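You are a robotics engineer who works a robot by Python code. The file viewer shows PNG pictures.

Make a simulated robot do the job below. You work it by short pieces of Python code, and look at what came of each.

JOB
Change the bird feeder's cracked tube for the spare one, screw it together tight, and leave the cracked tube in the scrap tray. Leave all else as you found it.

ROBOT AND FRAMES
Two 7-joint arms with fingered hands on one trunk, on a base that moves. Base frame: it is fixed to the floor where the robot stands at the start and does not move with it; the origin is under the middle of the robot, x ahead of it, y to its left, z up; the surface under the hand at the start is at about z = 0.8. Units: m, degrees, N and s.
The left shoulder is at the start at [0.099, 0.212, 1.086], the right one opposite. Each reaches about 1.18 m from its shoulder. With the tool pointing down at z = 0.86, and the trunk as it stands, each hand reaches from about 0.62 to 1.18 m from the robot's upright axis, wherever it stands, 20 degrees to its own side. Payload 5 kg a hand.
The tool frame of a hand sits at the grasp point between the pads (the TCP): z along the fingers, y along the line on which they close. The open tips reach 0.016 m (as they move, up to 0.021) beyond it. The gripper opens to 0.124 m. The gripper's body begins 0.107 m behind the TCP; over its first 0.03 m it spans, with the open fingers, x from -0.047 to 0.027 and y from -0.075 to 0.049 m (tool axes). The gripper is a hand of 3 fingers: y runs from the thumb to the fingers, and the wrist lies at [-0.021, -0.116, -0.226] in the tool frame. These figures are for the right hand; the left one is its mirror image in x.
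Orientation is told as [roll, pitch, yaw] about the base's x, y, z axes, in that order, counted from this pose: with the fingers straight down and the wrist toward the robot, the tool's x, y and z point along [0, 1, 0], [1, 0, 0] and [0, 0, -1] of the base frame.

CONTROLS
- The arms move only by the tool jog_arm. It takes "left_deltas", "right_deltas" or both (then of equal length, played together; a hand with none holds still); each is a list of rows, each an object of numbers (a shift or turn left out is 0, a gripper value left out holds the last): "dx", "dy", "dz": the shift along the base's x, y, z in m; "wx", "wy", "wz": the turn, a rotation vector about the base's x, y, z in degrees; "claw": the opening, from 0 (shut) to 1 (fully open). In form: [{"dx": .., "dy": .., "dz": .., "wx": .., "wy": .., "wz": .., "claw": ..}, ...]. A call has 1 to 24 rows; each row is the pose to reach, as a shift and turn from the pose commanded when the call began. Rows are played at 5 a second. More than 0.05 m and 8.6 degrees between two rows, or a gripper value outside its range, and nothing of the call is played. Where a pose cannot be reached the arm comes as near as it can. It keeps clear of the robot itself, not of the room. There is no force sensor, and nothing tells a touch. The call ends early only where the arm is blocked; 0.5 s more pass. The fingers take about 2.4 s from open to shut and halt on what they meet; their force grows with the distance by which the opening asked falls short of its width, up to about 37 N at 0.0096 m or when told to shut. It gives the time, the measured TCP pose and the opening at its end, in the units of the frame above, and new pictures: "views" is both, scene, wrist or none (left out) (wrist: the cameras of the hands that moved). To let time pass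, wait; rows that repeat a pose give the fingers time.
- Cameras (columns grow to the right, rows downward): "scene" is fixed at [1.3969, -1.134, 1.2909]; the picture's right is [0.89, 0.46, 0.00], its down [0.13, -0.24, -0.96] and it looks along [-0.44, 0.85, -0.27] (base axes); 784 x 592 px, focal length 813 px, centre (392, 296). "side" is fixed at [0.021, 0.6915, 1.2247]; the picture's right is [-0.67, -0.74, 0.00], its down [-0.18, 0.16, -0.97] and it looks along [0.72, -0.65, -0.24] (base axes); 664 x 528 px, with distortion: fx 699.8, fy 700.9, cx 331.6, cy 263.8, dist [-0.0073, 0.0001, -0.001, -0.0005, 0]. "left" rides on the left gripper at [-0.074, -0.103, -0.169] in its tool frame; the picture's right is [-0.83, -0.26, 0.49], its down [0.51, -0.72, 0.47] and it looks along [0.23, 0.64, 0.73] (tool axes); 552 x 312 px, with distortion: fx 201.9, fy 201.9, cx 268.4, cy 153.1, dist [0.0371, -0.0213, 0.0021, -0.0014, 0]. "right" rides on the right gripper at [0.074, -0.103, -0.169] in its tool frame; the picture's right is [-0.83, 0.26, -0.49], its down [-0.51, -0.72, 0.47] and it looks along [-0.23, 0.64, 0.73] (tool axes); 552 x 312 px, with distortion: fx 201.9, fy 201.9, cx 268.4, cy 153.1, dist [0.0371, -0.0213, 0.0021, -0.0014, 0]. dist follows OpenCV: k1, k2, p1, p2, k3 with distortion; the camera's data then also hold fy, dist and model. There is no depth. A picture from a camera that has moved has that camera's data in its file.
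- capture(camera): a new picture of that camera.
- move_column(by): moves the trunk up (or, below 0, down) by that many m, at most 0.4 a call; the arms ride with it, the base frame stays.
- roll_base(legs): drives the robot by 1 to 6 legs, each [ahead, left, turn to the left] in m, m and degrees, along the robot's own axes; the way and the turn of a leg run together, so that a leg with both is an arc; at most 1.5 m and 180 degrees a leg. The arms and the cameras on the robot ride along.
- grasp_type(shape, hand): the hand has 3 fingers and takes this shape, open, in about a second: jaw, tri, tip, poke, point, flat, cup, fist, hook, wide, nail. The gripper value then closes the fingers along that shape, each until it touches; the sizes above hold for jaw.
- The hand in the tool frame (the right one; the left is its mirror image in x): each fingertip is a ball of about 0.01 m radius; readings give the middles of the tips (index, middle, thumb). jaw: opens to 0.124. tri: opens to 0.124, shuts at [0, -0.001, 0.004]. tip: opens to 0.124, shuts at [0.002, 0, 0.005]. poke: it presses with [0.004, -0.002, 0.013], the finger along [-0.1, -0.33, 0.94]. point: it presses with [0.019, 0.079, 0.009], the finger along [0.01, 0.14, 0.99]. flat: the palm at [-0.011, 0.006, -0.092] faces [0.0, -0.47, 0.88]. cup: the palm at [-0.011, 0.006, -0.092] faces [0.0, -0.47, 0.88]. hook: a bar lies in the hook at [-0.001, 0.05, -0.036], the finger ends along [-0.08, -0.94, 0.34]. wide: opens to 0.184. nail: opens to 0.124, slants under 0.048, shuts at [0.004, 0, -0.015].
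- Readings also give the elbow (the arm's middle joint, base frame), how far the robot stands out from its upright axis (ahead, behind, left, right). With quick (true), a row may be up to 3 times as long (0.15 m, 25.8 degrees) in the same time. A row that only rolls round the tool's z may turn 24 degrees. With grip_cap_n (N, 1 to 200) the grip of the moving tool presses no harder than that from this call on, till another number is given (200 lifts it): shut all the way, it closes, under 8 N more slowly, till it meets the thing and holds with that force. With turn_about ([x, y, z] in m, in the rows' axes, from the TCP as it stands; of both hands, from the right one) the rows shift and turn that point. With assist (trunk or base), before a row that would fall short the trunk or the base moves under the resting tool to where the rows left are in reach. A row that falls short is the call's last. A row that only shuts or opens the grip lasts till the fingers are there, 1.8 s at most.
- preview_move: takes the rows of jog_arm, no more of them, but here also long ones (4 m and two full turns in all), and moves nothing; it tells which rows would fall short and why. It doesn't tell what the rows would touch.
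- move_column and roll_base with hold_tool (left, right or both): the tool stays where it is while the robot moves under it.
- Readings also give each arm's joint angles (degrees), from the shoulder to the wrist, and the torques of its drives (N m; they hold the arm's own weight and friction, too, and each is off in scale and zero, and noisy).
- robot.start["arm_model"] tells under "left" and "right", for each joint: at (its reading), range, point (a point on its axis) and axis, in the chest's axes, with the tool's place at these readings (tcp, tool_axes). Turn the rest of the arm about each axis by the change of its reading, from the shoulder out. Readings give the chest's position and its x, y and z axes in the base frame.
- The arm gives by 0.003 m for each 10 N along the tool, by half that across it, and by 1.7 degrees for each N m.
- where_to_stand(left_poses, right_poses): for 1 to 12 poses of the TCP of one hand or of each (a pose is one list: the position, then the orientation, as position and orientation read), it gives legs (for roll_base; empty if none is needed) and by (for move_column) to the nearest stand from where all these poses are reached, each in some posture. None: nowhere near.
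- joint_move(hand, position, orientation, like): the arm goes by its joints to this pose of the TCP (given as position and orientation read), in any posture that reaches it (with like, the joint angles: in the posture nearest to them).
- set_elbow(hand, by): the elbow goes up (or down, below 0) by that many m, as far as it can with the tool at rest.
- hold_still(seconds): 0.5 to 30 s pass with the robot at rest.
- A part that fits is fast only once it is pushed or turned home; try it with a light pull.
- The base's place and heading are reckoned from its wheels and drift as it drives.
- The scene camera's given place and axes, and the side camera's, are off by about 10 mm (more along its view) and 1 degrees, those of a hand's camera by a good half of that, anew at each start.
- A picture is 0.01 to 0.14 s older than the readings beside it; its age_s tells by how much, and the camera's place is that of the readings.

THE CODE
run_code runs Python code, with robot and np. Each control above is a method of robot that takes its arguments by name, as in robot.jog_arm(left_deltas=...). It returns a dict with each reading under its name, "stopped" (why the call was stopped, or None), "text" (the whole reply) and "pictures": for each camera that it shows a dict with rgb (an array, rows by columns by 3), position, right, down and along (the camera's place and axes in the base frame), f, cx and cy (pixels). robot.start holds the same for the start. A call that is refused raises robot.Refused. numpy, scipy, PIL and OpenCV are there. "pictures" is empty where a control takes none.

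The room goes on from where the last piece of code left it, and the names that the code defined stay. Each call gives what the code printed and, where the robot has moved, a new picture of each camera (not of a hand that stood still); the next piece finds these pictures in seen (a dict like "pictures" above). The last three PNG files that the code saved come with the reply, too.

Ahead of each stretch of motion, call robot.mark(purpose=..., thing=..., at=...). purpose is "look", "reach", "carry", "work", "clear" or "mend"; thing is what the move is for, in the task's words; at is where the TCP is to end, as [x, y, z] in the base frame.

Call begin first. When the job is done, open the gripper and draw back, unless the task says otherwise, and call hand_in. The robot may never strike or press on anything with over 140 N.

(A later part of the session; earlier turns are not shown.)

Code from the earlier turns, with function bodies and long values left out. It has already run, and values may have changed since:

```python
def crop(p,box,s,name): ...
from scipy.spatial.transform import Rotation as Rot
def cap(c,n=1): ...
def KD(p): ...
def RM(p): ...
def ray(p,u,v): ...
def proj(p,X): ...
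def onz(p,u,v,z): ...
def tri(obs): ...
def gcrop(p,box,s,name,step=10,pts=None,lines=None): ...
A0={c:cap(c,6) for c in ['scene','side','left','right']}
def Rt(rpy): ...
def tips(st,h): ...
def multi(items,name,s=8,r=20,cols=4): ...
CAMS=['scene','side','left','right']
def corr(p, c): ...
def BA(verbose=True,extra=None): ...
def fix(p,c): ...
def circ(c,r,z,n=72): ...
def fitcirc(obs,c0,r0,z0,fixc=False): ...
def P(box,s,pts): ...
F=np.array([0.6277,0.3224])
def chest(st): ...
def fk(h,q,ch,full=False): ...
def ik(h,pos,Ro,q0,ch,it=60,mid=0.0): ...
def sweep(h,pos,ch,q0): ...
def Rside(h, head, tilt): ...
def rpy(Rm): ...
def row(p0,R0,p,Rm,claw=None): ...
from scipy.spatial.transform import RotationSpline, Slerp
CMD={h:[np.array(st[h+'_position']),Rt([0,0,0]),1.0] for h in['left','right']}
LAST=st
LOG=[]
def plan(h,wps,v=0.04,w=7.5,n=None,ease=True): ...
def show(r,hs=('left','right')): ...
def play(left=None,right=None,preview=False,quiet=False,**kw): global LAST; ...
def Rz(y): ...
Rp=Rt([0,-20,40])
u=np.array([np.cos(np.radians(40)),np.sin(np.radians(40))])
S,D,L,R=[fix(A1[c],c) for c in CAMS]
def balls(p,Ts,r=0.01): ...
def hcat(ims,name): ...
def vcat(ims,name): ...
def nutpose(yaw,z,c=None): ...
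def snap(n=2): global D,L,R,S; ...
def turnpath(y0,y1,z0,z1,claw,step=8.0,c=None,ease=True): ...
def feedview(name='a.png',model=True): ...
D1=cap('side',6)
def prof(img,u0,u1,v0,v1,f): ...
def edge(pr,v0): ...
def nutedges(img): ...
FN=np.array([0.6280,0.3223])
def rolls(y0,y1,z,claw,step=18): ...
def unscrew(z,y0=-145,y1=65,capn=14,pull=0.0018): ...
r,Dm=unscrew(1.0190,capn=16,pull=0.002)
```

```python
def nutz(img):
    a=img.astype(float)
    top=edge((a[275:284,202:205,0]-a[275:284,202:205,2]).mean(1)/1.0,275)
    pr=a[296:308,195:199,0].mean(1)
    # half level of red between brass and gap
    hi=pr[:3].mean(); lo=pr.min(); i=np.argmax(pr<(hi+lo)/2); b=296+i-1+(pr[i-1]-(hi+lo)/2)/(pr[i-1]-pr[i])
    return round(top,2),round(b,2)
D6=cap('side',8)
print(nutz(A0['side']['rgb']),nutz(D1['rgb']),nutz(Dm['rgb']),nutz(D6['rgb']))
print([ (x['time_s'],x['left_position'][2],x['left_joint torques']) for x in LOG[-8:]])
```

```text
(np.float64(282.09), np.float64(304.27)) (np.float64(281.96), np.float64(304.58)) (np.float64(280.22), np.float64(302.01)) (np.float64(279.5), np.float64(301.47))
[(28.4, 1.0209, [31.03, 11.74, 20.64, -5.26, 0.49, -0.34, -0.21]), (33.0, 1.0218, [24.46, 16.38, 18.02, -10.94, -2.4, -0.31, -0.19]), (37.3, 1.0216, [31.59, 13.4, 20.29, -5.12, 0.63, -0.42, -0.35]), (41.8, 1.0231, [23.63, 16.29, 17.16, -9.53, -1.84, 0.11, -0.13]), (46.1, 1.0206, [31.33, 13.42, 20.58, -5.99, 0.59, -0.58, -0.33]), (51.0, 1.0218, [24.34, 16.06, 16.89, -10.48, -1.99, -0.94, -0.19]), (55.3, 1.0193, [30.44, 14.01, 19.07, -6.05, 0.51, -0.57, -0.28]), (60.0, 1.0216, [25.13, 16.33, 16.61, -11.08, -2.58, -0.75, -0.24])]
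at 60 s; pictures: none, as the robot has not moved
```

```python
def nutb(img,v0=288):
    pr=img.astype(float)[v0:308,195:199,0].mean(1); hi=np.median(pr[3:8]); lo=pr[6:].min(); m=(hi+lo)/2
    i=6+np.argmax(pr[6:]<m); return round(v0+i-1+(pr[i-1]-m)/(pr[i-1]-pr[i]),2)
print(nutb(Dm['rgb']),nutb(D6['rgb']))
zg=1.0196; ims=[]
for k in range(3):
    r,Dm=unscrew(zg,capn=16,pull=0.0025); De=cap('side',6)
    a,b=nutb(Dm['rgb']),nutb(De['rgb']); print('nut bottom',a,b,nutz(Dm['rgb']),nutz(De['rgb']))
    ims+=[gcrop(Dm,(175,260,212,315),6,None),gcrop(De,(175,260,212,315),6,None)]
    if abs(a-b)>1.15: break
    zg+=0.0006
hcat(ims,'b.png')
```

```text
302.04 301.55
t 69.0 grip 0.0184 [0.6271, 0.3218, 1.0224] [-0.3, 0.1, 65.0] edges free [np.float64(303.04), np.float64(356.44), np.float64(510.39)] edges [np.float64(302.94), np.float64(356.42), np.float64(510.35)]
nut bottom 301.51 301.31 (np.float64(279.53), np.float64(301.54)) (np.float64(279.86), np.float64(301.18))
t 78.0 grip 0.0202 [0.6286, 0.3214, 1.0234] [-0.4, 0.1, 65.1] edges free [np.float64(302.95), np.float64(356.48), np.float64(510.38)] edges [np.float64(302.63), np.float64(356.37), np.float64(510.37)]
nut bottom 301.16 301.15 (np.float64(278.65), np.float64(301.09)) (np.float64(280.71), np.float64(301.02))
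t 87.0 grip 0.02 [0.6269, 0.3206, 1.0227] [-0.4, 0.1, 64.7] edges free [np.float64(302.91), np.float64(356.55), np.float64(510.4)] edges [np.float64(302.49), np.float64(356.38), np.float64(510.41)]
nut bottom 300.98 300.9 (np.float64(279.89), np.float64(300.94)) (np.float64(279.39), np.float64(300.76))
at 87 s; pictures: scene, side, b.png
```

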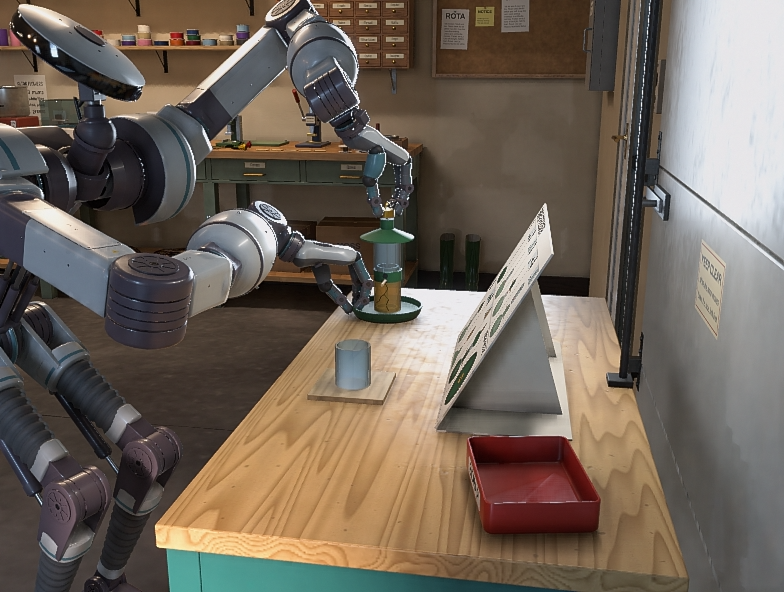

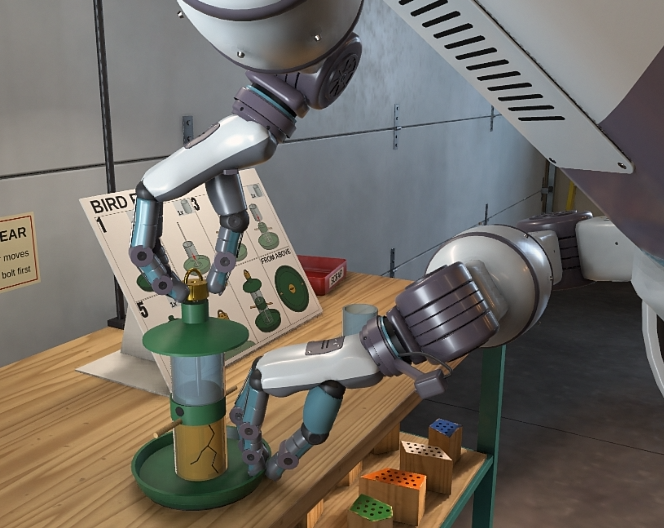

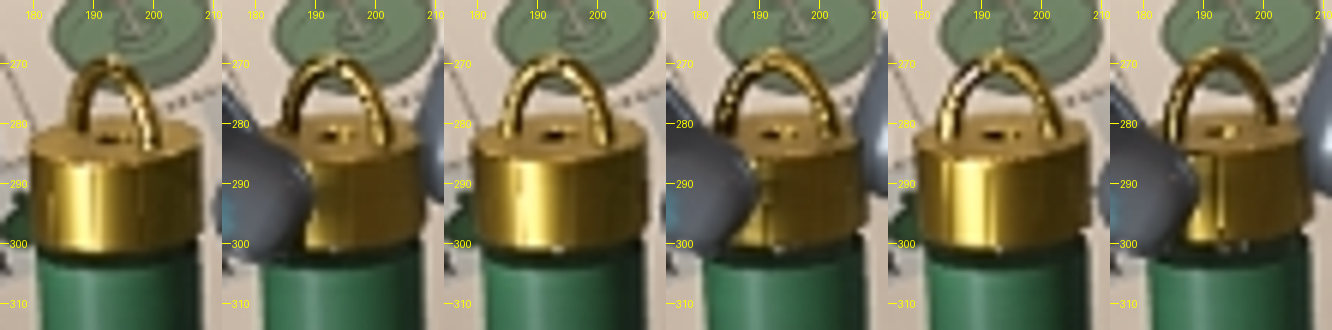

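```python
De=cap('side',10); Re=cap('right',6)
hcat([gcrop(A0['side'],(178,262,210,312),14,None,5),gcrop(D6,(178,262,210,312),14,None,5),gcrop(De,(178,262,210,312),14,None,5)],'a.png')
hcat([gcrop(R,(360,0,420,60),11,None),gcrop(Re,(360,0,420,60),11,None)],'b.png')
gcrop(cap('left',6),(235,170,295,230),14,'c.png')
for im in (A0['side'],D1,D6,De):
    a=im['rgb'].astype(float)
    print(np.round(a[264:279,191:194,2].mean(1)).astype(int))
```

```text
[102  98 102 102 101 101 104  73  77 110  52  15  33  93 115]
[101  98 101 102 101 101 101  63 103  67  21  24 106 149 170]
[101  98 101  99  96  97  54  22  18  52  71 145 177 168 167]
[101  97  97  86 104  31  10  26  82  87  74 148 181 173 140]
at 87 s; pictures: a.png, b.png, c.png
```

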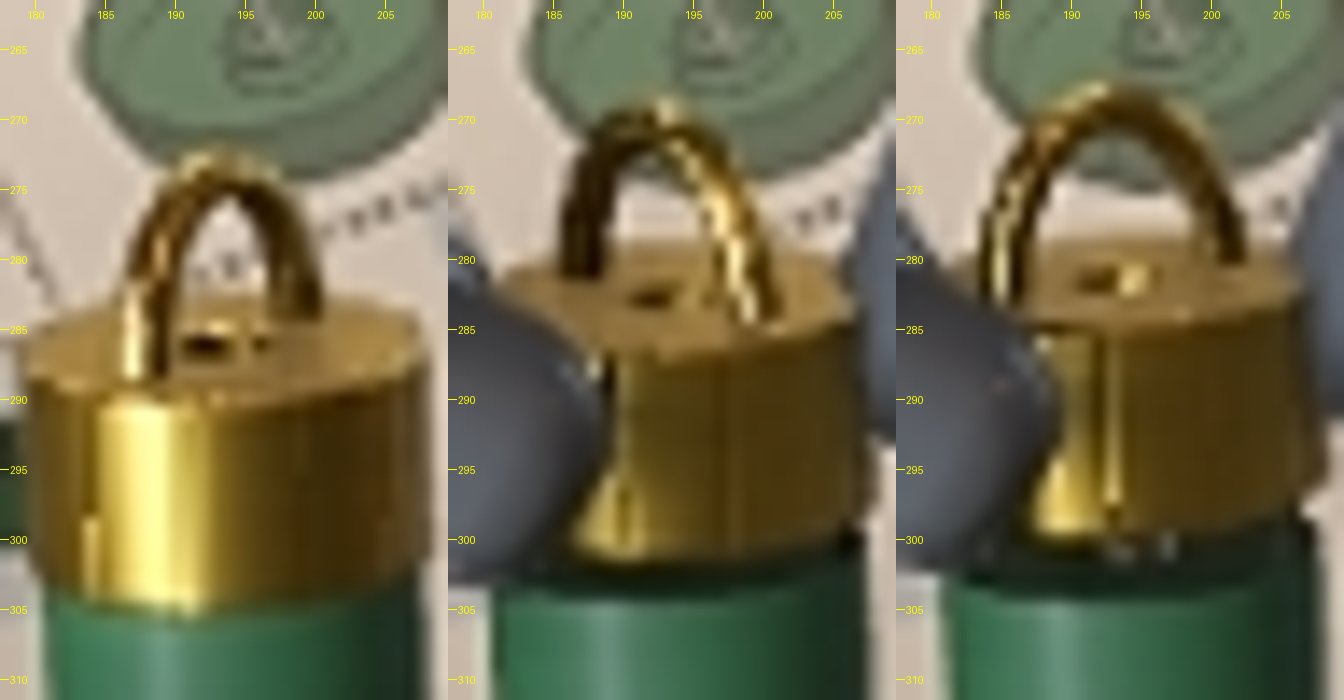

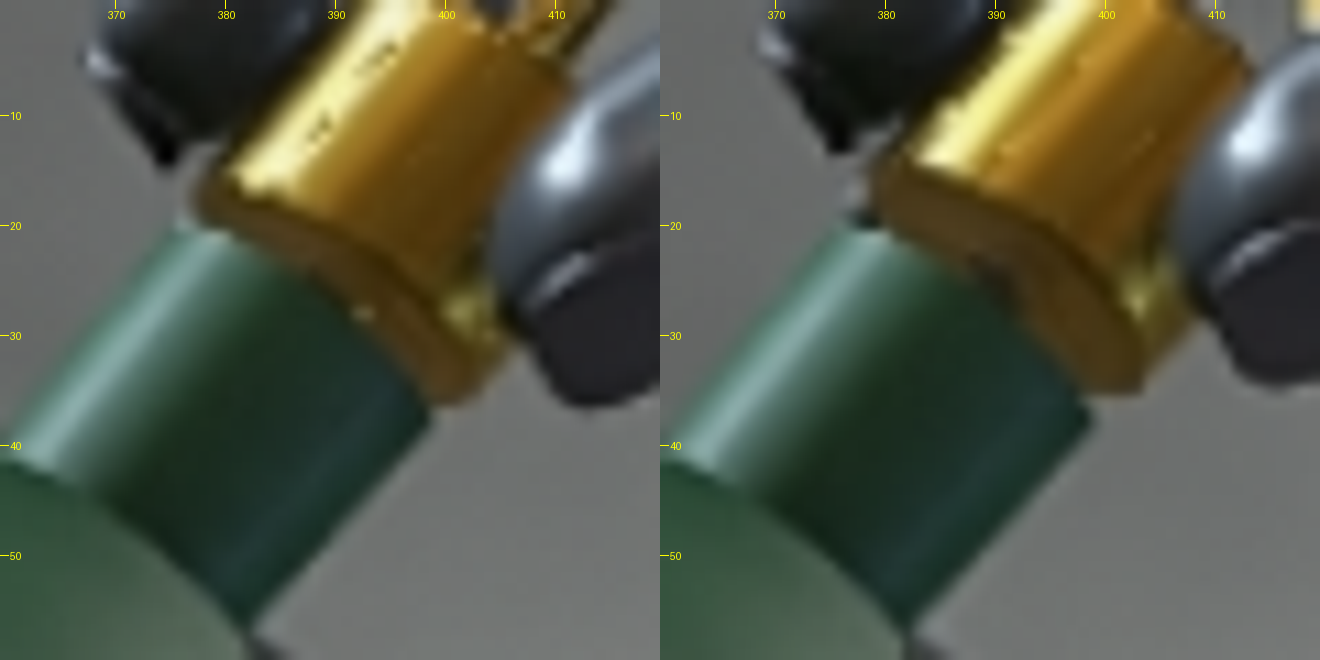

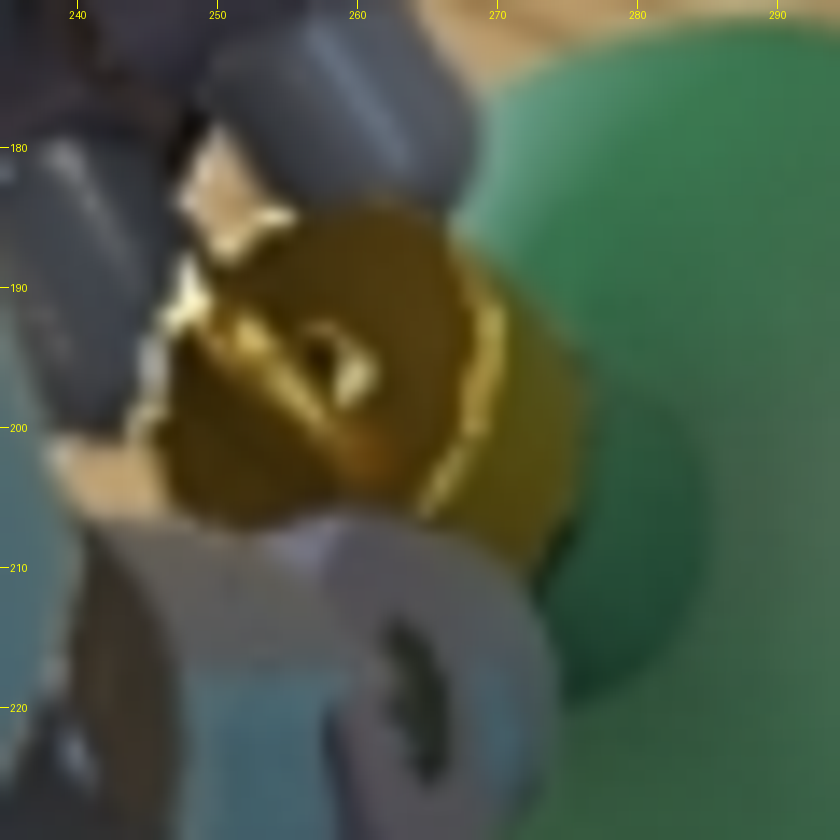

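```python
def nutb(img,v0=286):
    a=img.astype(float)[v0:308,196:203]; pr=np.median((a[...,0]-a[...,2])/(a.sum(2)+30),axis=1); hi=np.median(pr[2:5]); m=hi/2
    i=4+np.argmax(pr[4:]<m); return round(v0+i-1+(pr[i-1]-m)/(pr[i-1]-pr[i]),2)
print(nutb(D6['rgb']),nutb(Dm['rgb']),nutb(De['rgb']))
zg=1.0215; ims=[]
for k in range(3):
    r,Dm=unscrew(zg,capn=16,pull=0.0028); De=cap('side',6)
    a,b=nutb(Dm['rgb']),nutb(De['rgb']); print('nut bottom',a,b)
    ims+=[gcrop(Dm,(175,260,212,315),6,None),gcrop(De,(175,260,212,315),6,None)]
    if abs(a-b)>1.15 or a-b<0.15: break
    zg+=0.0006
hcat(ims,'b.png')
```

```text
301.56 301.04 300.03
t 96.0 grip 0.0207 [0.6284, 0.3229, 1.0239] [-0.1, -0.1, 65.2] edges free [np.float64(302.87), np.float64(356.48), np.float64(510.39)] edges [np.float64(303.08), np.float64(356.51), np.float64(510.48)]
nut bottom 301.17 299.34
at 96 s; pictures: scene, side, b.png
```

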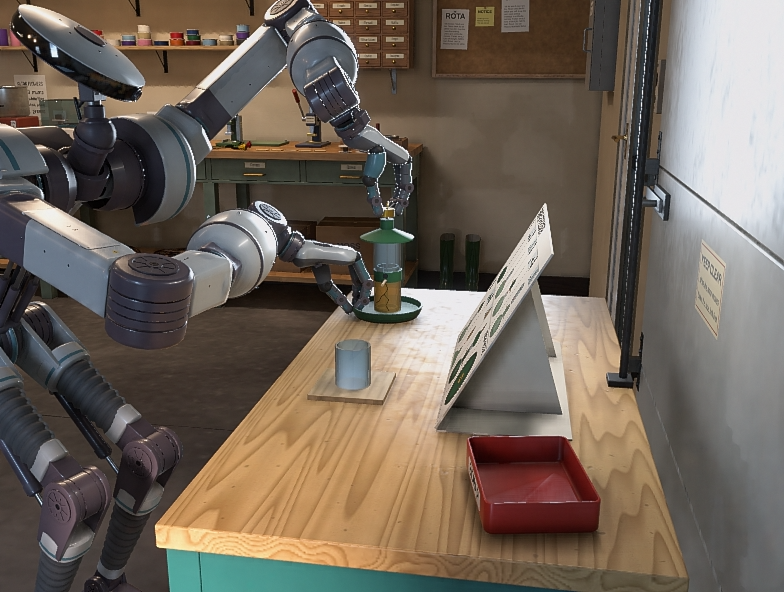

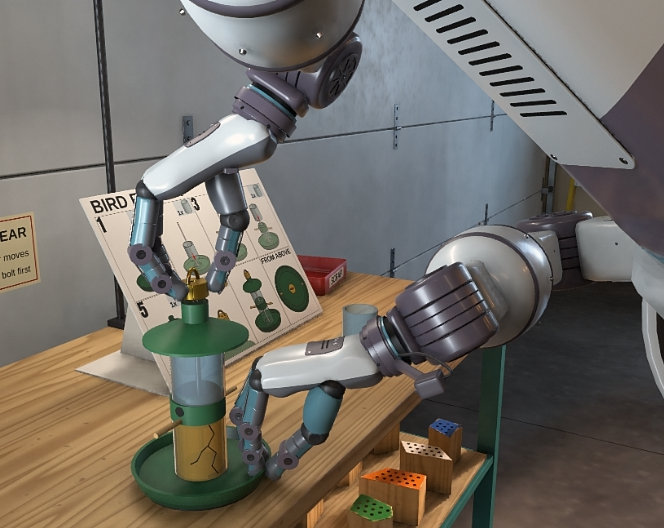

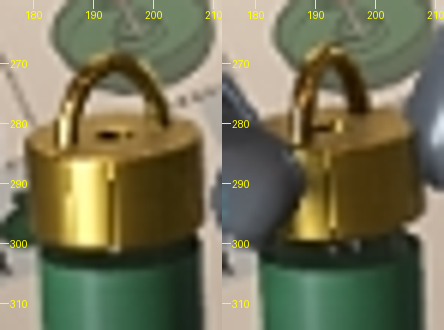

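```python
robot.mark(purpose='carry',thing="bird feeder's nut, off the rod",at=[*FN,1.048])
r=play(left=plan('left',[([*FN,1.048],None,0.0)],v=0.005))
snap(4); feedview()
hcat([gcrop(D,(170,235,220,315),10,None),gcrop(R,(360,0,440,60),9,None)],'b.png')
```

```text
t 97.9 stopped None chest [0.0833, -0.0, 1.0977]
left [0.6271, 0.321, 1.0484] [0.2, 0.0, 65.0] err mm [-0.9 -1.3  0.4] rot [0.1 0.2 0. ] w 0.021 
   q [13.0, 135.7, 34.2, 123.7, 94.1, -88.6, 121.4] tq [22.66, 15.34, 17.5, -9.95, -1.61, -0.4, -0.37] elb [0.2645, 0.5314, 1.4041] 
   tips [[-0.0082, 0.0191, 0.0048], [0.016, 0.0147, 0.0033], [-0.0006, -0.0214, 0.0028]]
right [0.5701, 0.2783, 0.8236] [-0.1, -20.0, 39.9] err mm [-0.3  0.7  0.3] rot [-0.1 -0.1 -0.1] w 0.0 
   q [112.5, 12.9, -90.9, 123.3, 22.1, -75.9, 75.5] tq [39.33, -0.92, 13.75, 2.75, -0.99, 0.4, -0.23] elb [0.5598, -0.2852, 0.9746] 
   tips [[0.0079, 0.0068, 0.0039], [-0.0155, 0.0077, 0.0041], [-0.0001, -0.0112, 0.003]]
at 98 s; pictures: scene, left, side, a.png, b.png
```

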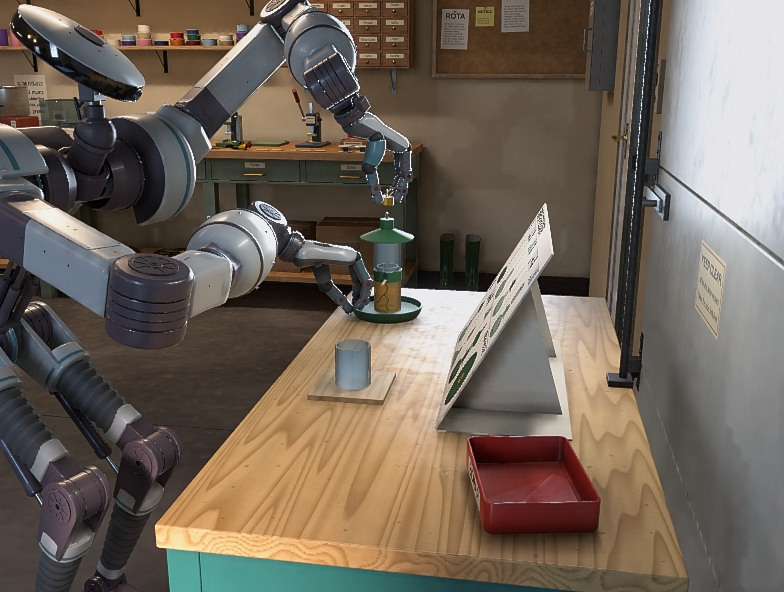

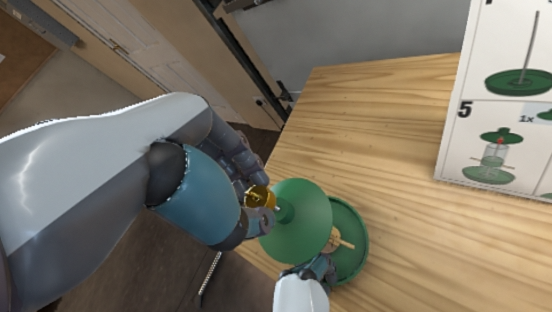

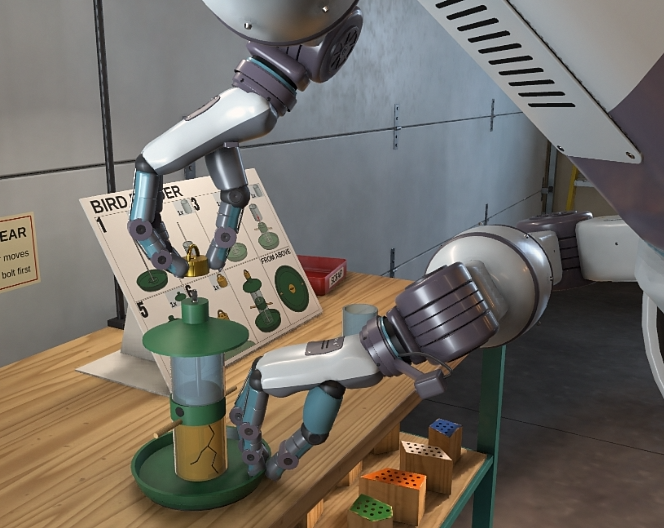

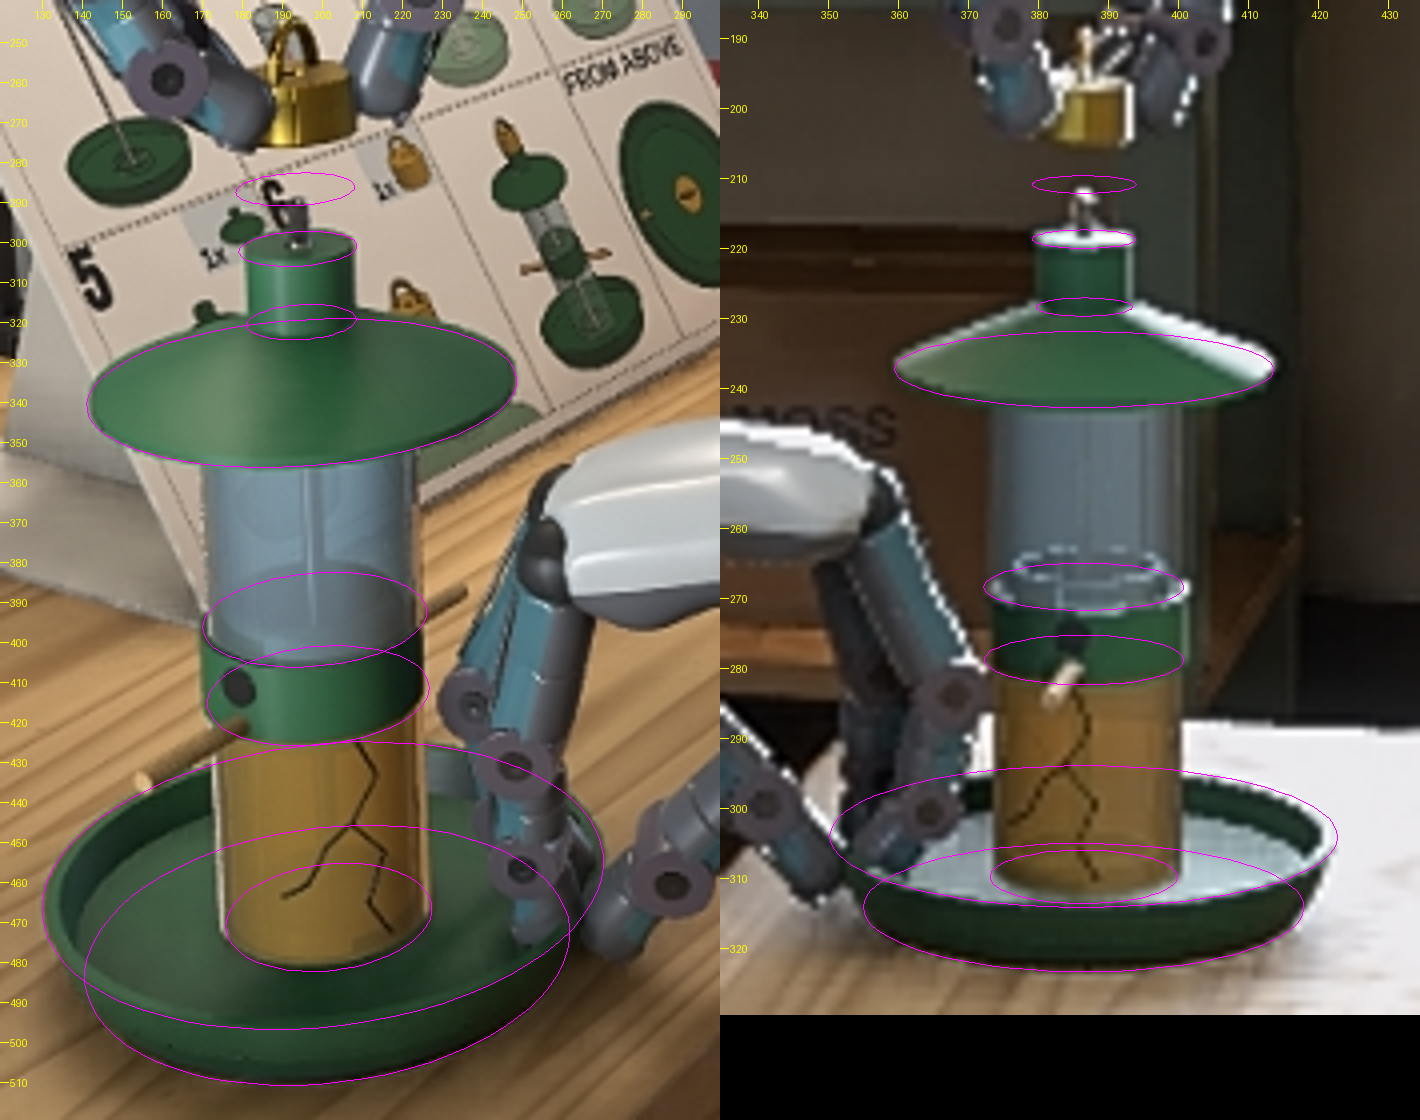

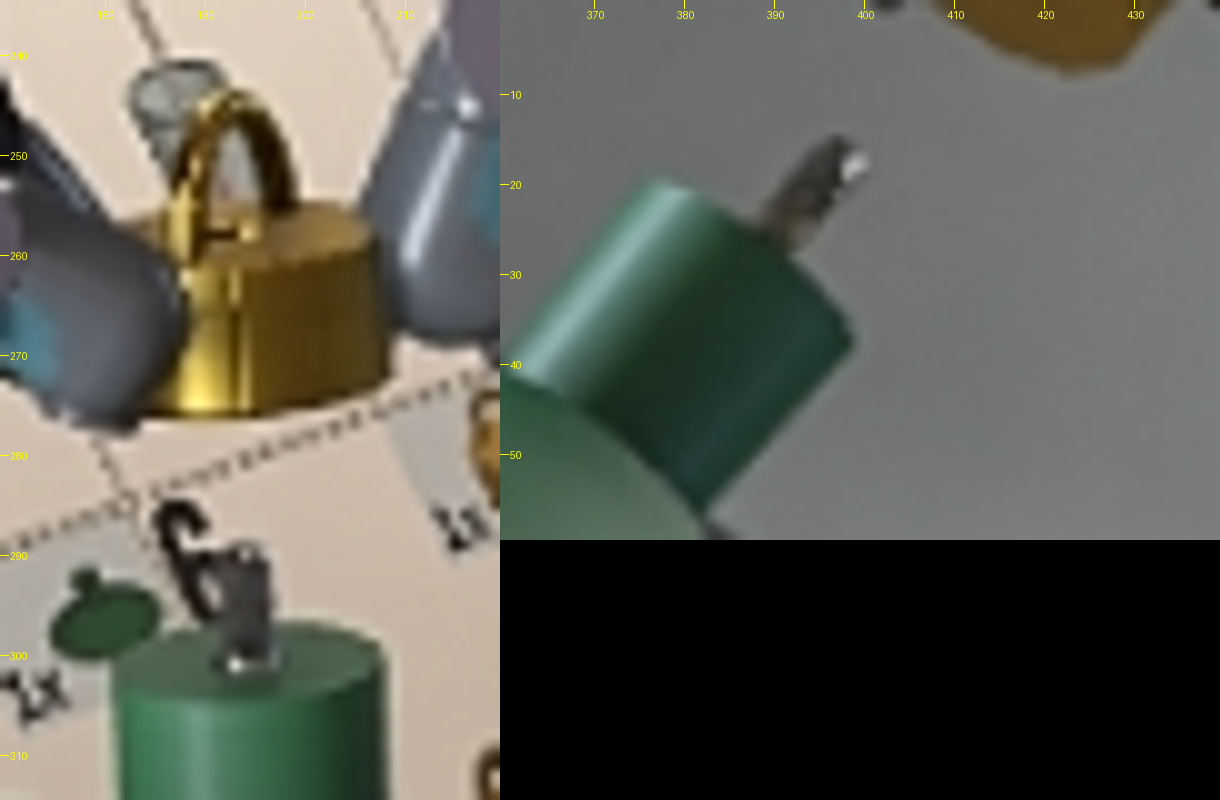

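```python
NS=np.array([0.735,0.44])
RT=Rside('right',80,38); GT=np.r_[F,0.855]
robot.mark(purpose='carry',thing="bird feeder's nut, to a free spot on the table",at=[*NS,0.818])
r=play(right=[(CMD['right'][0],Rp,0.12)],quiet=True)
pl=plan('left',[([0.68,0.385,1.05],Rz(15),0.0),([0.733,0.44,0.98],Rz(-45),0.0),([*NS,0.89],Rz(-60),0.0),([*NS,0.828],Rz(-60),0.0)],v=0.03)
p0=CMD['right'][0]
pr=plan('right',[(p0-0.04*Rp[:,2]-0.004*np.r_[u,0],Rp,0.14),([0.555,0.215,0.915],Slerp([0,1],Rot.from_matrix([Rp,RT]))(0.35).as_matrix(),0.35),(GT-0.16*RT[:,2],RT,0.72)],v=0.025,n=len(pl))
play(pl,pr,preview=True)
r=play(pl,pr)
snap(3)
hcat([gcrop(S,(400,260,470,320),9,None),gcrop(L,(225,165,305,245),8,None)],'b.png')
feedview()
```

```text
22 rows: every row is in reach
left fingertips at the last pose, as now bent (base frame): [[0.737, 0.421, 0.823], [0.756, 0.434, 0.824], [0.725, 0.458, 0.825]]
right fingertips at the last pose, as now bent (base frame): [[0.624, 0.205, 0.958], [0.621, 0.19, 0.939], [0.587, 0.205, 0.952]]
t 104.3 stopped None chest [0.0833, -0.0001, 1.0975]
left [0.7353, 0.4388, 0.8272] [0.0, 0.2, -59.7] err mm [ 0.3 -1.2 -0.8] rot [0.2 0.1 0.3] w 0.0198 
   q [-21.8, 111.3, 44.0, 92.8, 132.5, -49.4, -57.5] tq [29.9, 16.92, 22.48, -3.4, 0.48, 0.66, -0.18] elb [0.2804, 0.6485, 1.1701] 
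   tips [[-0.0085, 0.0176, 0.0038], [0.016, 0.015, 0.0035], [0.0, -0.0206, 0.0029]]
right [0.6063, 0.1987, 0.9547] [52.0, 0.0, -9.8] err mm [0.5 0.5 1.2] rot [-0.  -0.   0.2] w 0.0861 
   q [97.2, 22.4, -64.4, 133.0, 25.5, -84.2, 119.0] tq [38.2, 2.04, 10.31, 2.34, -1.25, 0.7, -0.42] elb [0.5039, -0.3631, 0.8752] 
   tips [[0.0087, 0.0528, 0.0051], [-0.0161, 0.0525, 0.005], [-0.0007, -0.053, 0.0038]]
at 104 s; pictures: scene, right, left, side, b.png, a.png
```

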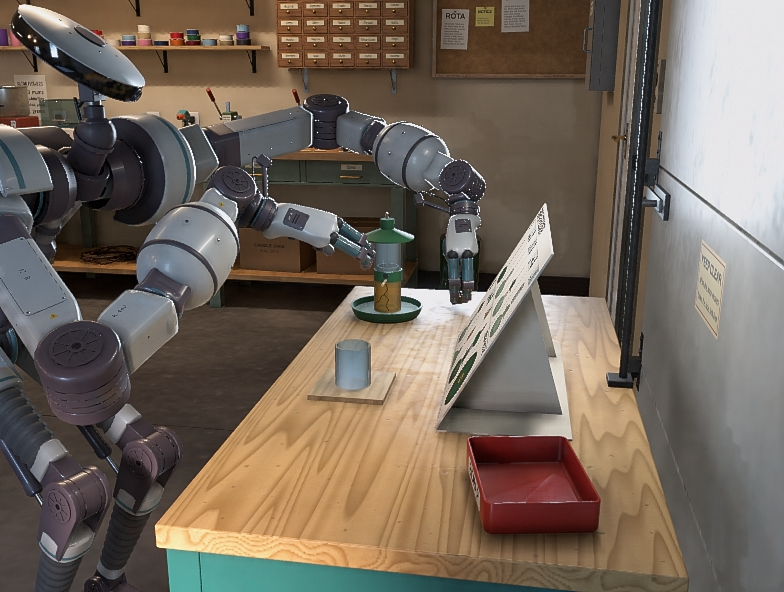

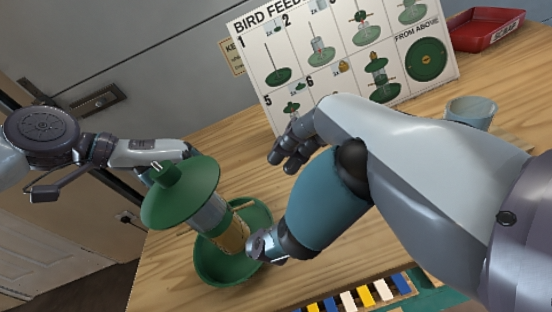

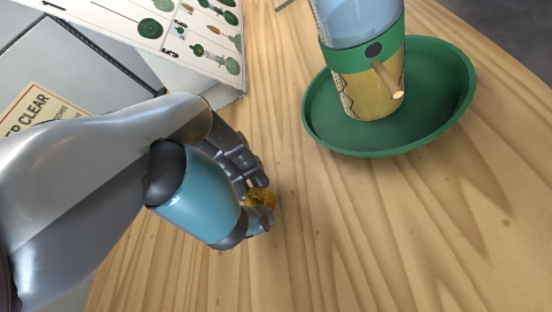

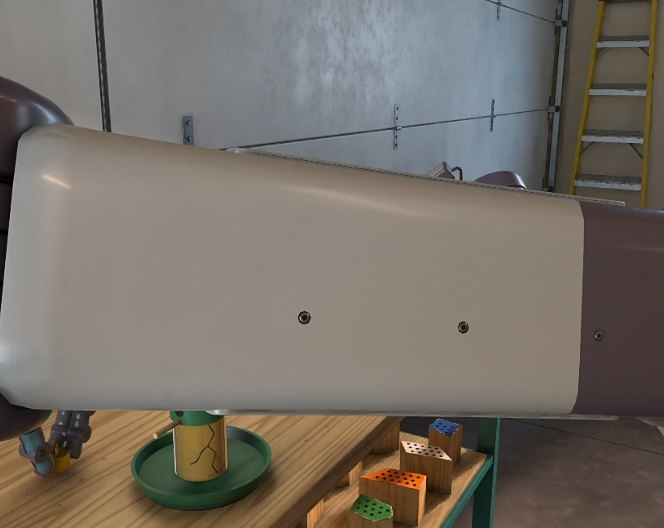

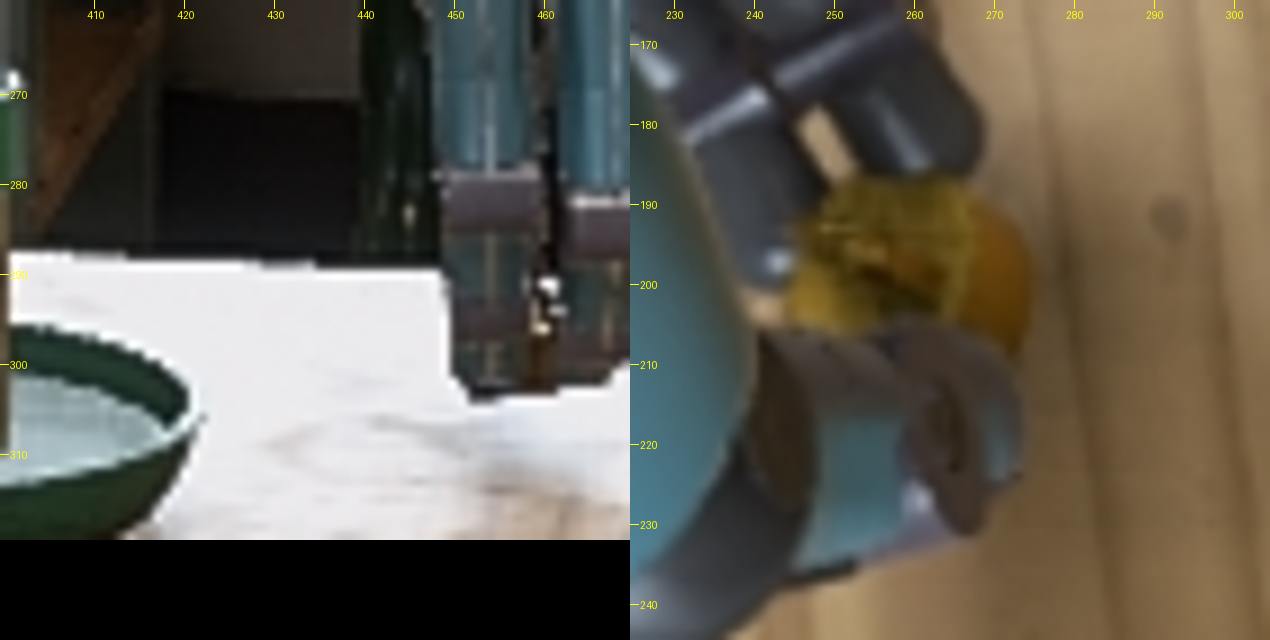

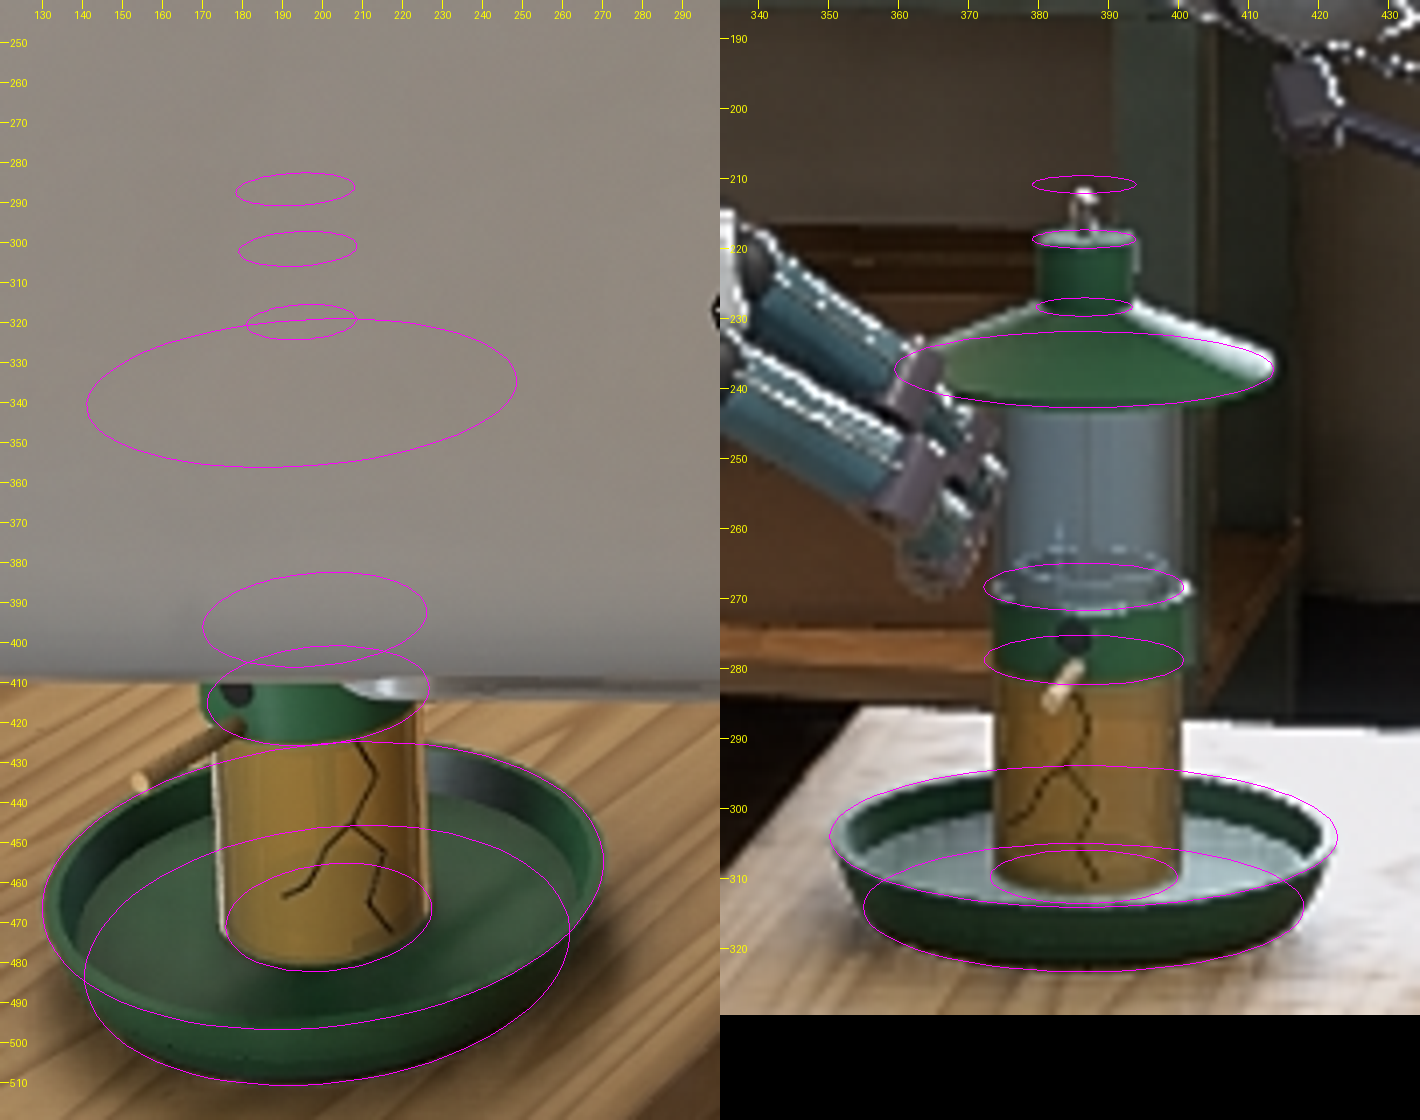

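```python
A2={c:cap(c,4) for c in CAMS}
robot.mark(purpose='carry',thing="bird feeder's nut, onto the table",at=[*NS,0.816])
r=play(left=plan('left',[([*NS,0.8165],None,0.0)],v=0.005,ease=False),quiet=True); show(r,['left'])
robot.mark(purpose='clear',thing="bird feeder's nut",at=[*NS,0.87])
r=play(left=[(CMD['left'][0],CMD['left'][1],0.38)],quiet=True)
Lnut=fix(cap('left',4),'left'); Dnut=fix(cap('side',4),'side')
RL=Rside('left',-65,27); hl=np.array([np.cos(np.radians(-65)),np.sin(np.radians(-65)),0])
F1=np.array([0.6283,0.3221]); GR=np.r_[F1,0.8975]-0.003*hl
sl=Slerp([0,1],Rot.from_matrix([Rz(-60),RL]))
pl=plan('left',[([*NS,0.865],None,0.42),([0.675,0.47,0.925],sl(0.5).as_matrix(),0.62),([0.60,0.435,0.94],sl(0.95).as_matrix(),0.78),(GR-0.075*RL[:,2],RL,0.8)],v=0.025)
play(pl,preview=True)
q=LAST['left_joint angles']
for x in pl[::3]+pl[-1:]:
    q,e,a=ik('left',x[0],x[1],q,chest(LAST)); pts=fk('left',q,chest(LAST),True)[2]
    print(x[0].round(3),q.round(0),round(e,4),'elb',pts[3].round(2),'wr',pts[5].round(2),'cam',(x[0]+x[1]@[-0.074,-0.103,-0.169]).round(2))
hcat([gcrop(Dnut,(20,420,100,490),8,None),gcrop(Lnut,(225,165,305,245),8,None)],'b.png')
```

```text
t 105.2 stopped None chest [0.0833, 0.0001, 1.0974]
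left [0.7362, 0.4387, 0.8184] [0.0, 0.2, -59.7] err mm [ 1.2 -1.3  1.9] rot [0.2 0.1 0.3] w 0.0184 
   q [-22.9, 111.5, 44.0, 92.7, 132.7, -48.4, -58.1] tq [30.07, 14.72, 22.82, -2.76, 0.42, 0.94, -0.45] elb [0.2836, 0.6498, 1.1652] 
   tips [[-0.0085, 0.0169, 0.0056], [0.016, 0.015, 0.0035], [0.0, -0.0206, 0.0029]]
19 rows: every row is in reach
left fingertips at the last pose, as now bent (base frame): [[0.633, 0.392, 0.937], [0.628, 0.402, 0.915], [0.569, 0.367, 0.929]]
[0.735 0.44  0.829] [-22. 111.  44.  93. 133. -50. -58.] 0.0001 elb [0.28 0.65 1.17] wr [0.7  0.55 1.05] cam [0.62 0.49 1.  ]
[0.731 0.443 0.883] [-17. 108.  45.  93. 135. -52. -50.] 0.0 elb [0.25 0.66 1.17] wr [0.68 0.57 1.1 ] cam [0.61 0.5  1.05]
[0.704 0.461 0.911] [-12.  99.  44.  96. 137. -50. -35.] 0.0 elb [0.19 0.68 1.13] wr [0.63 0.62 1.09] cam [0.58 0.52 1.07]
[0.671 0.47  0.927] [ -7.  87.  44. 102. 131. -46. -14.] 0.0 elb [0.12 0.69 1.07] wr [0.56 0.65 1.07] cam [0.54 0.54 1.08]
[0.627 0.459 0.936] [ -9.  74.  50. 113. 118. -42.  14.] 0.0 elb [0.04 0.68 1.  ] wr [0.48 0.63 1.05] cam [0.49 0.53 1.08]
[0.6   0.434 0.94 ] [-19.  67.  57. 125. 101. -31.  46.] 0.0001 elb [-0.02  0.66  0.98] wr [0.41 0.58 1.03] cam [0.46 0.5  1.08]
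[0.599 0.385 0.932] [-23.  69.  56. 131.  82. -25.  69.] 0.0 elb [-0.01  0.67  1.  ] wr [0.4  0.53 1.01] cam [0.46 0.45 1.07]
[0.599 0.385 0.932] [-23.  69.  56. 131.  82. -25.  69.] 0.0 elb [-0.01  0.67  1.  ] wr [0.4  0.53 1.01] cam [0.46 0.45 1.07]
at 107 s; pictures: scene, right, left, side, b.png
```

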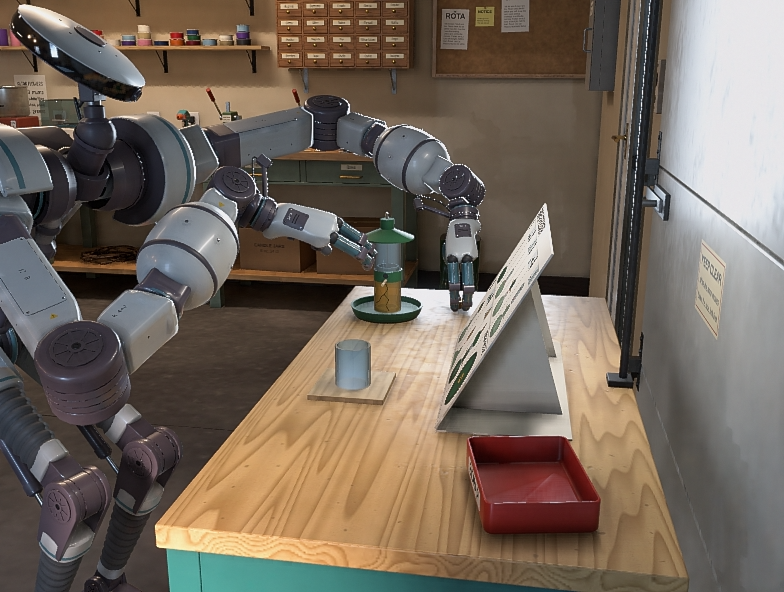

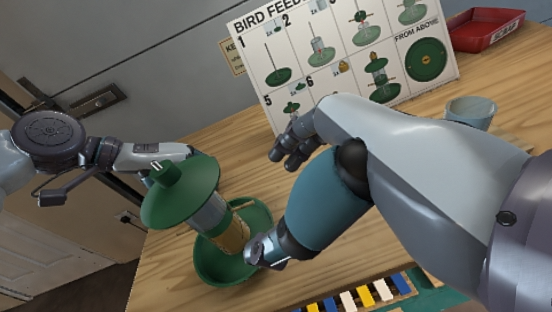

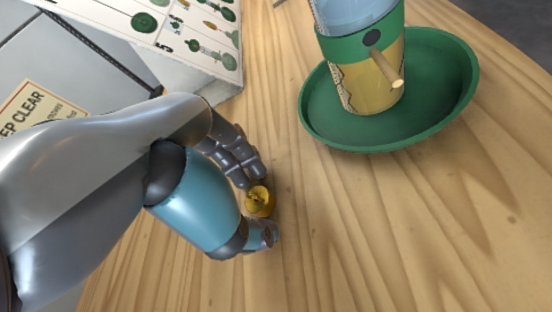

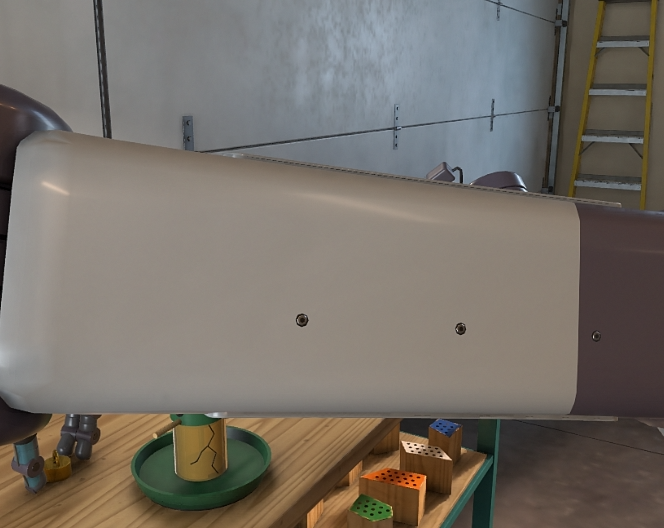

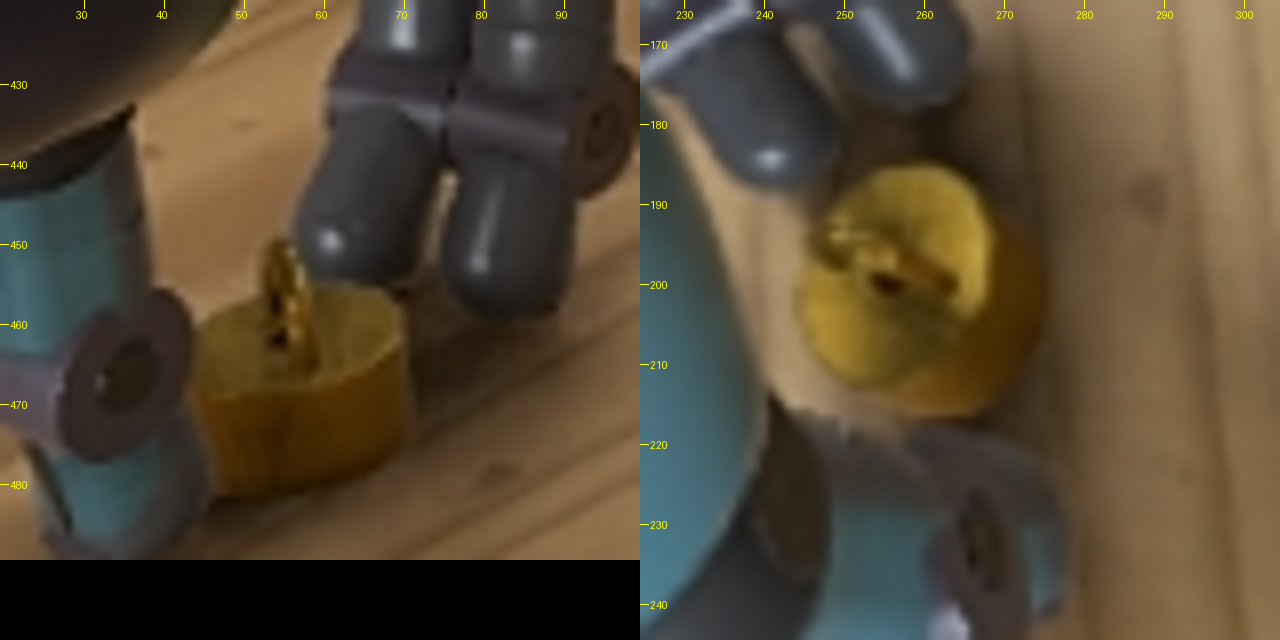

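```python
print('nut',tri([(Dnut,56.3,461.3),(Lnut,256.7,199.2)]),onz(Lnut,256.7,199.2,0.8165),LAST['left_position'])
robot.mark(purpose='reach',thing="perch ring, to lift it with the upper tube and roof",at=list(GR))
r=play(pl)
snap(4)
MOD2=[(0.0137,1.0036),(0.0553,0.9648),(0.0295,0.8993),(0.0295,0.877),(0.028,0.811),(0.0757,0.8234)]
def ov(p,c=None,M=None,dz=0): return [proj(p,circ(F1 if c is None else c,r_,z+dz)) for r_,z in (M or MOD2)]
def autobox(p,X,m=10):
    uv=proj(p,X); h,w=p['rgb'].shape[:2]
    return (int(max(uv[:,0].min()-m,0)),int(max(uv[:,1].min()-m,0)),int(min(uv[:,0].max()+m,w)),int(min(uv[:,1].max()+m,h)))
def view(p,X,lines=None,size=700,m=10,step=10):
    b=autobox(p,X,m); s=size/max(b[2]-b[0],b[3]-b[1]); return gcrop(p,b,s,None,step,lines=lines)
ALL=np.vstack([circ(F1,r_,z) for r_,z in MOD2]+[[[*F1,1.02]]])
hcat([view(L,ALL,ov(L),800),view(R,ALL,ov(R),800)],'a.png')
hcat([view(D,ALL,ov(D),900),view(S,ALL,ov(S),900)],'b.png')
```

```text
nut (array([0.73845433, 0.43937162, 0.81653397]), [array([ 0., -0.]), array([-0.,  0.])]) [0.73846076 0.4392986  0.8165    ] [0.7359, 0.4387, 0.8187]
t 110.9 stopped None chest [0.0815, 0.0005, 1.0993]
left [0.5991, 0.3854, 0.9311] [-63.0, 0.0, 24.8] err mm [ 0.3  0.  -0.4] rot [-0.  -0.  -0.2] w 0.1014 
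   q [-23.9, 69.2, 56.6, 131.3, 82.8, -24.4, 68.9] tq [6.62, 16.44, 21.11, 3.9, -0.57, 1.94, -0.43] elb [-0.0158, 0.6669, 0.9982] 
   tips [[-0.0094, 0.0591, 0.0042], [0.0164, 0.0597, 0.0052], [-0.0006, -0.06, 0.0044]]
right [0.6061, 0.1988, 0.9546] [52.0, 0.0, -9.8] err mm [0.3 0.6 1.1] rot [-0.  -0.   0.2] w 0.0913 
   q [97.0, 22.5, -64.5, 133.0, 25.4, -84.1, 118.9] tq [39.14, 1.34, 11.32, 2.8, -1.3, 0.76, -0.42] elb [0.5033, -0.3655, 0.8816] 
   tips [[0.0095, 0.0539, 0.0045], [-0.0143, 0.0535, 0.0058], [0.0004, -0.0563, 0.0038]]
at 111 s; pictures: scene, left, side, a.png, b.png
```

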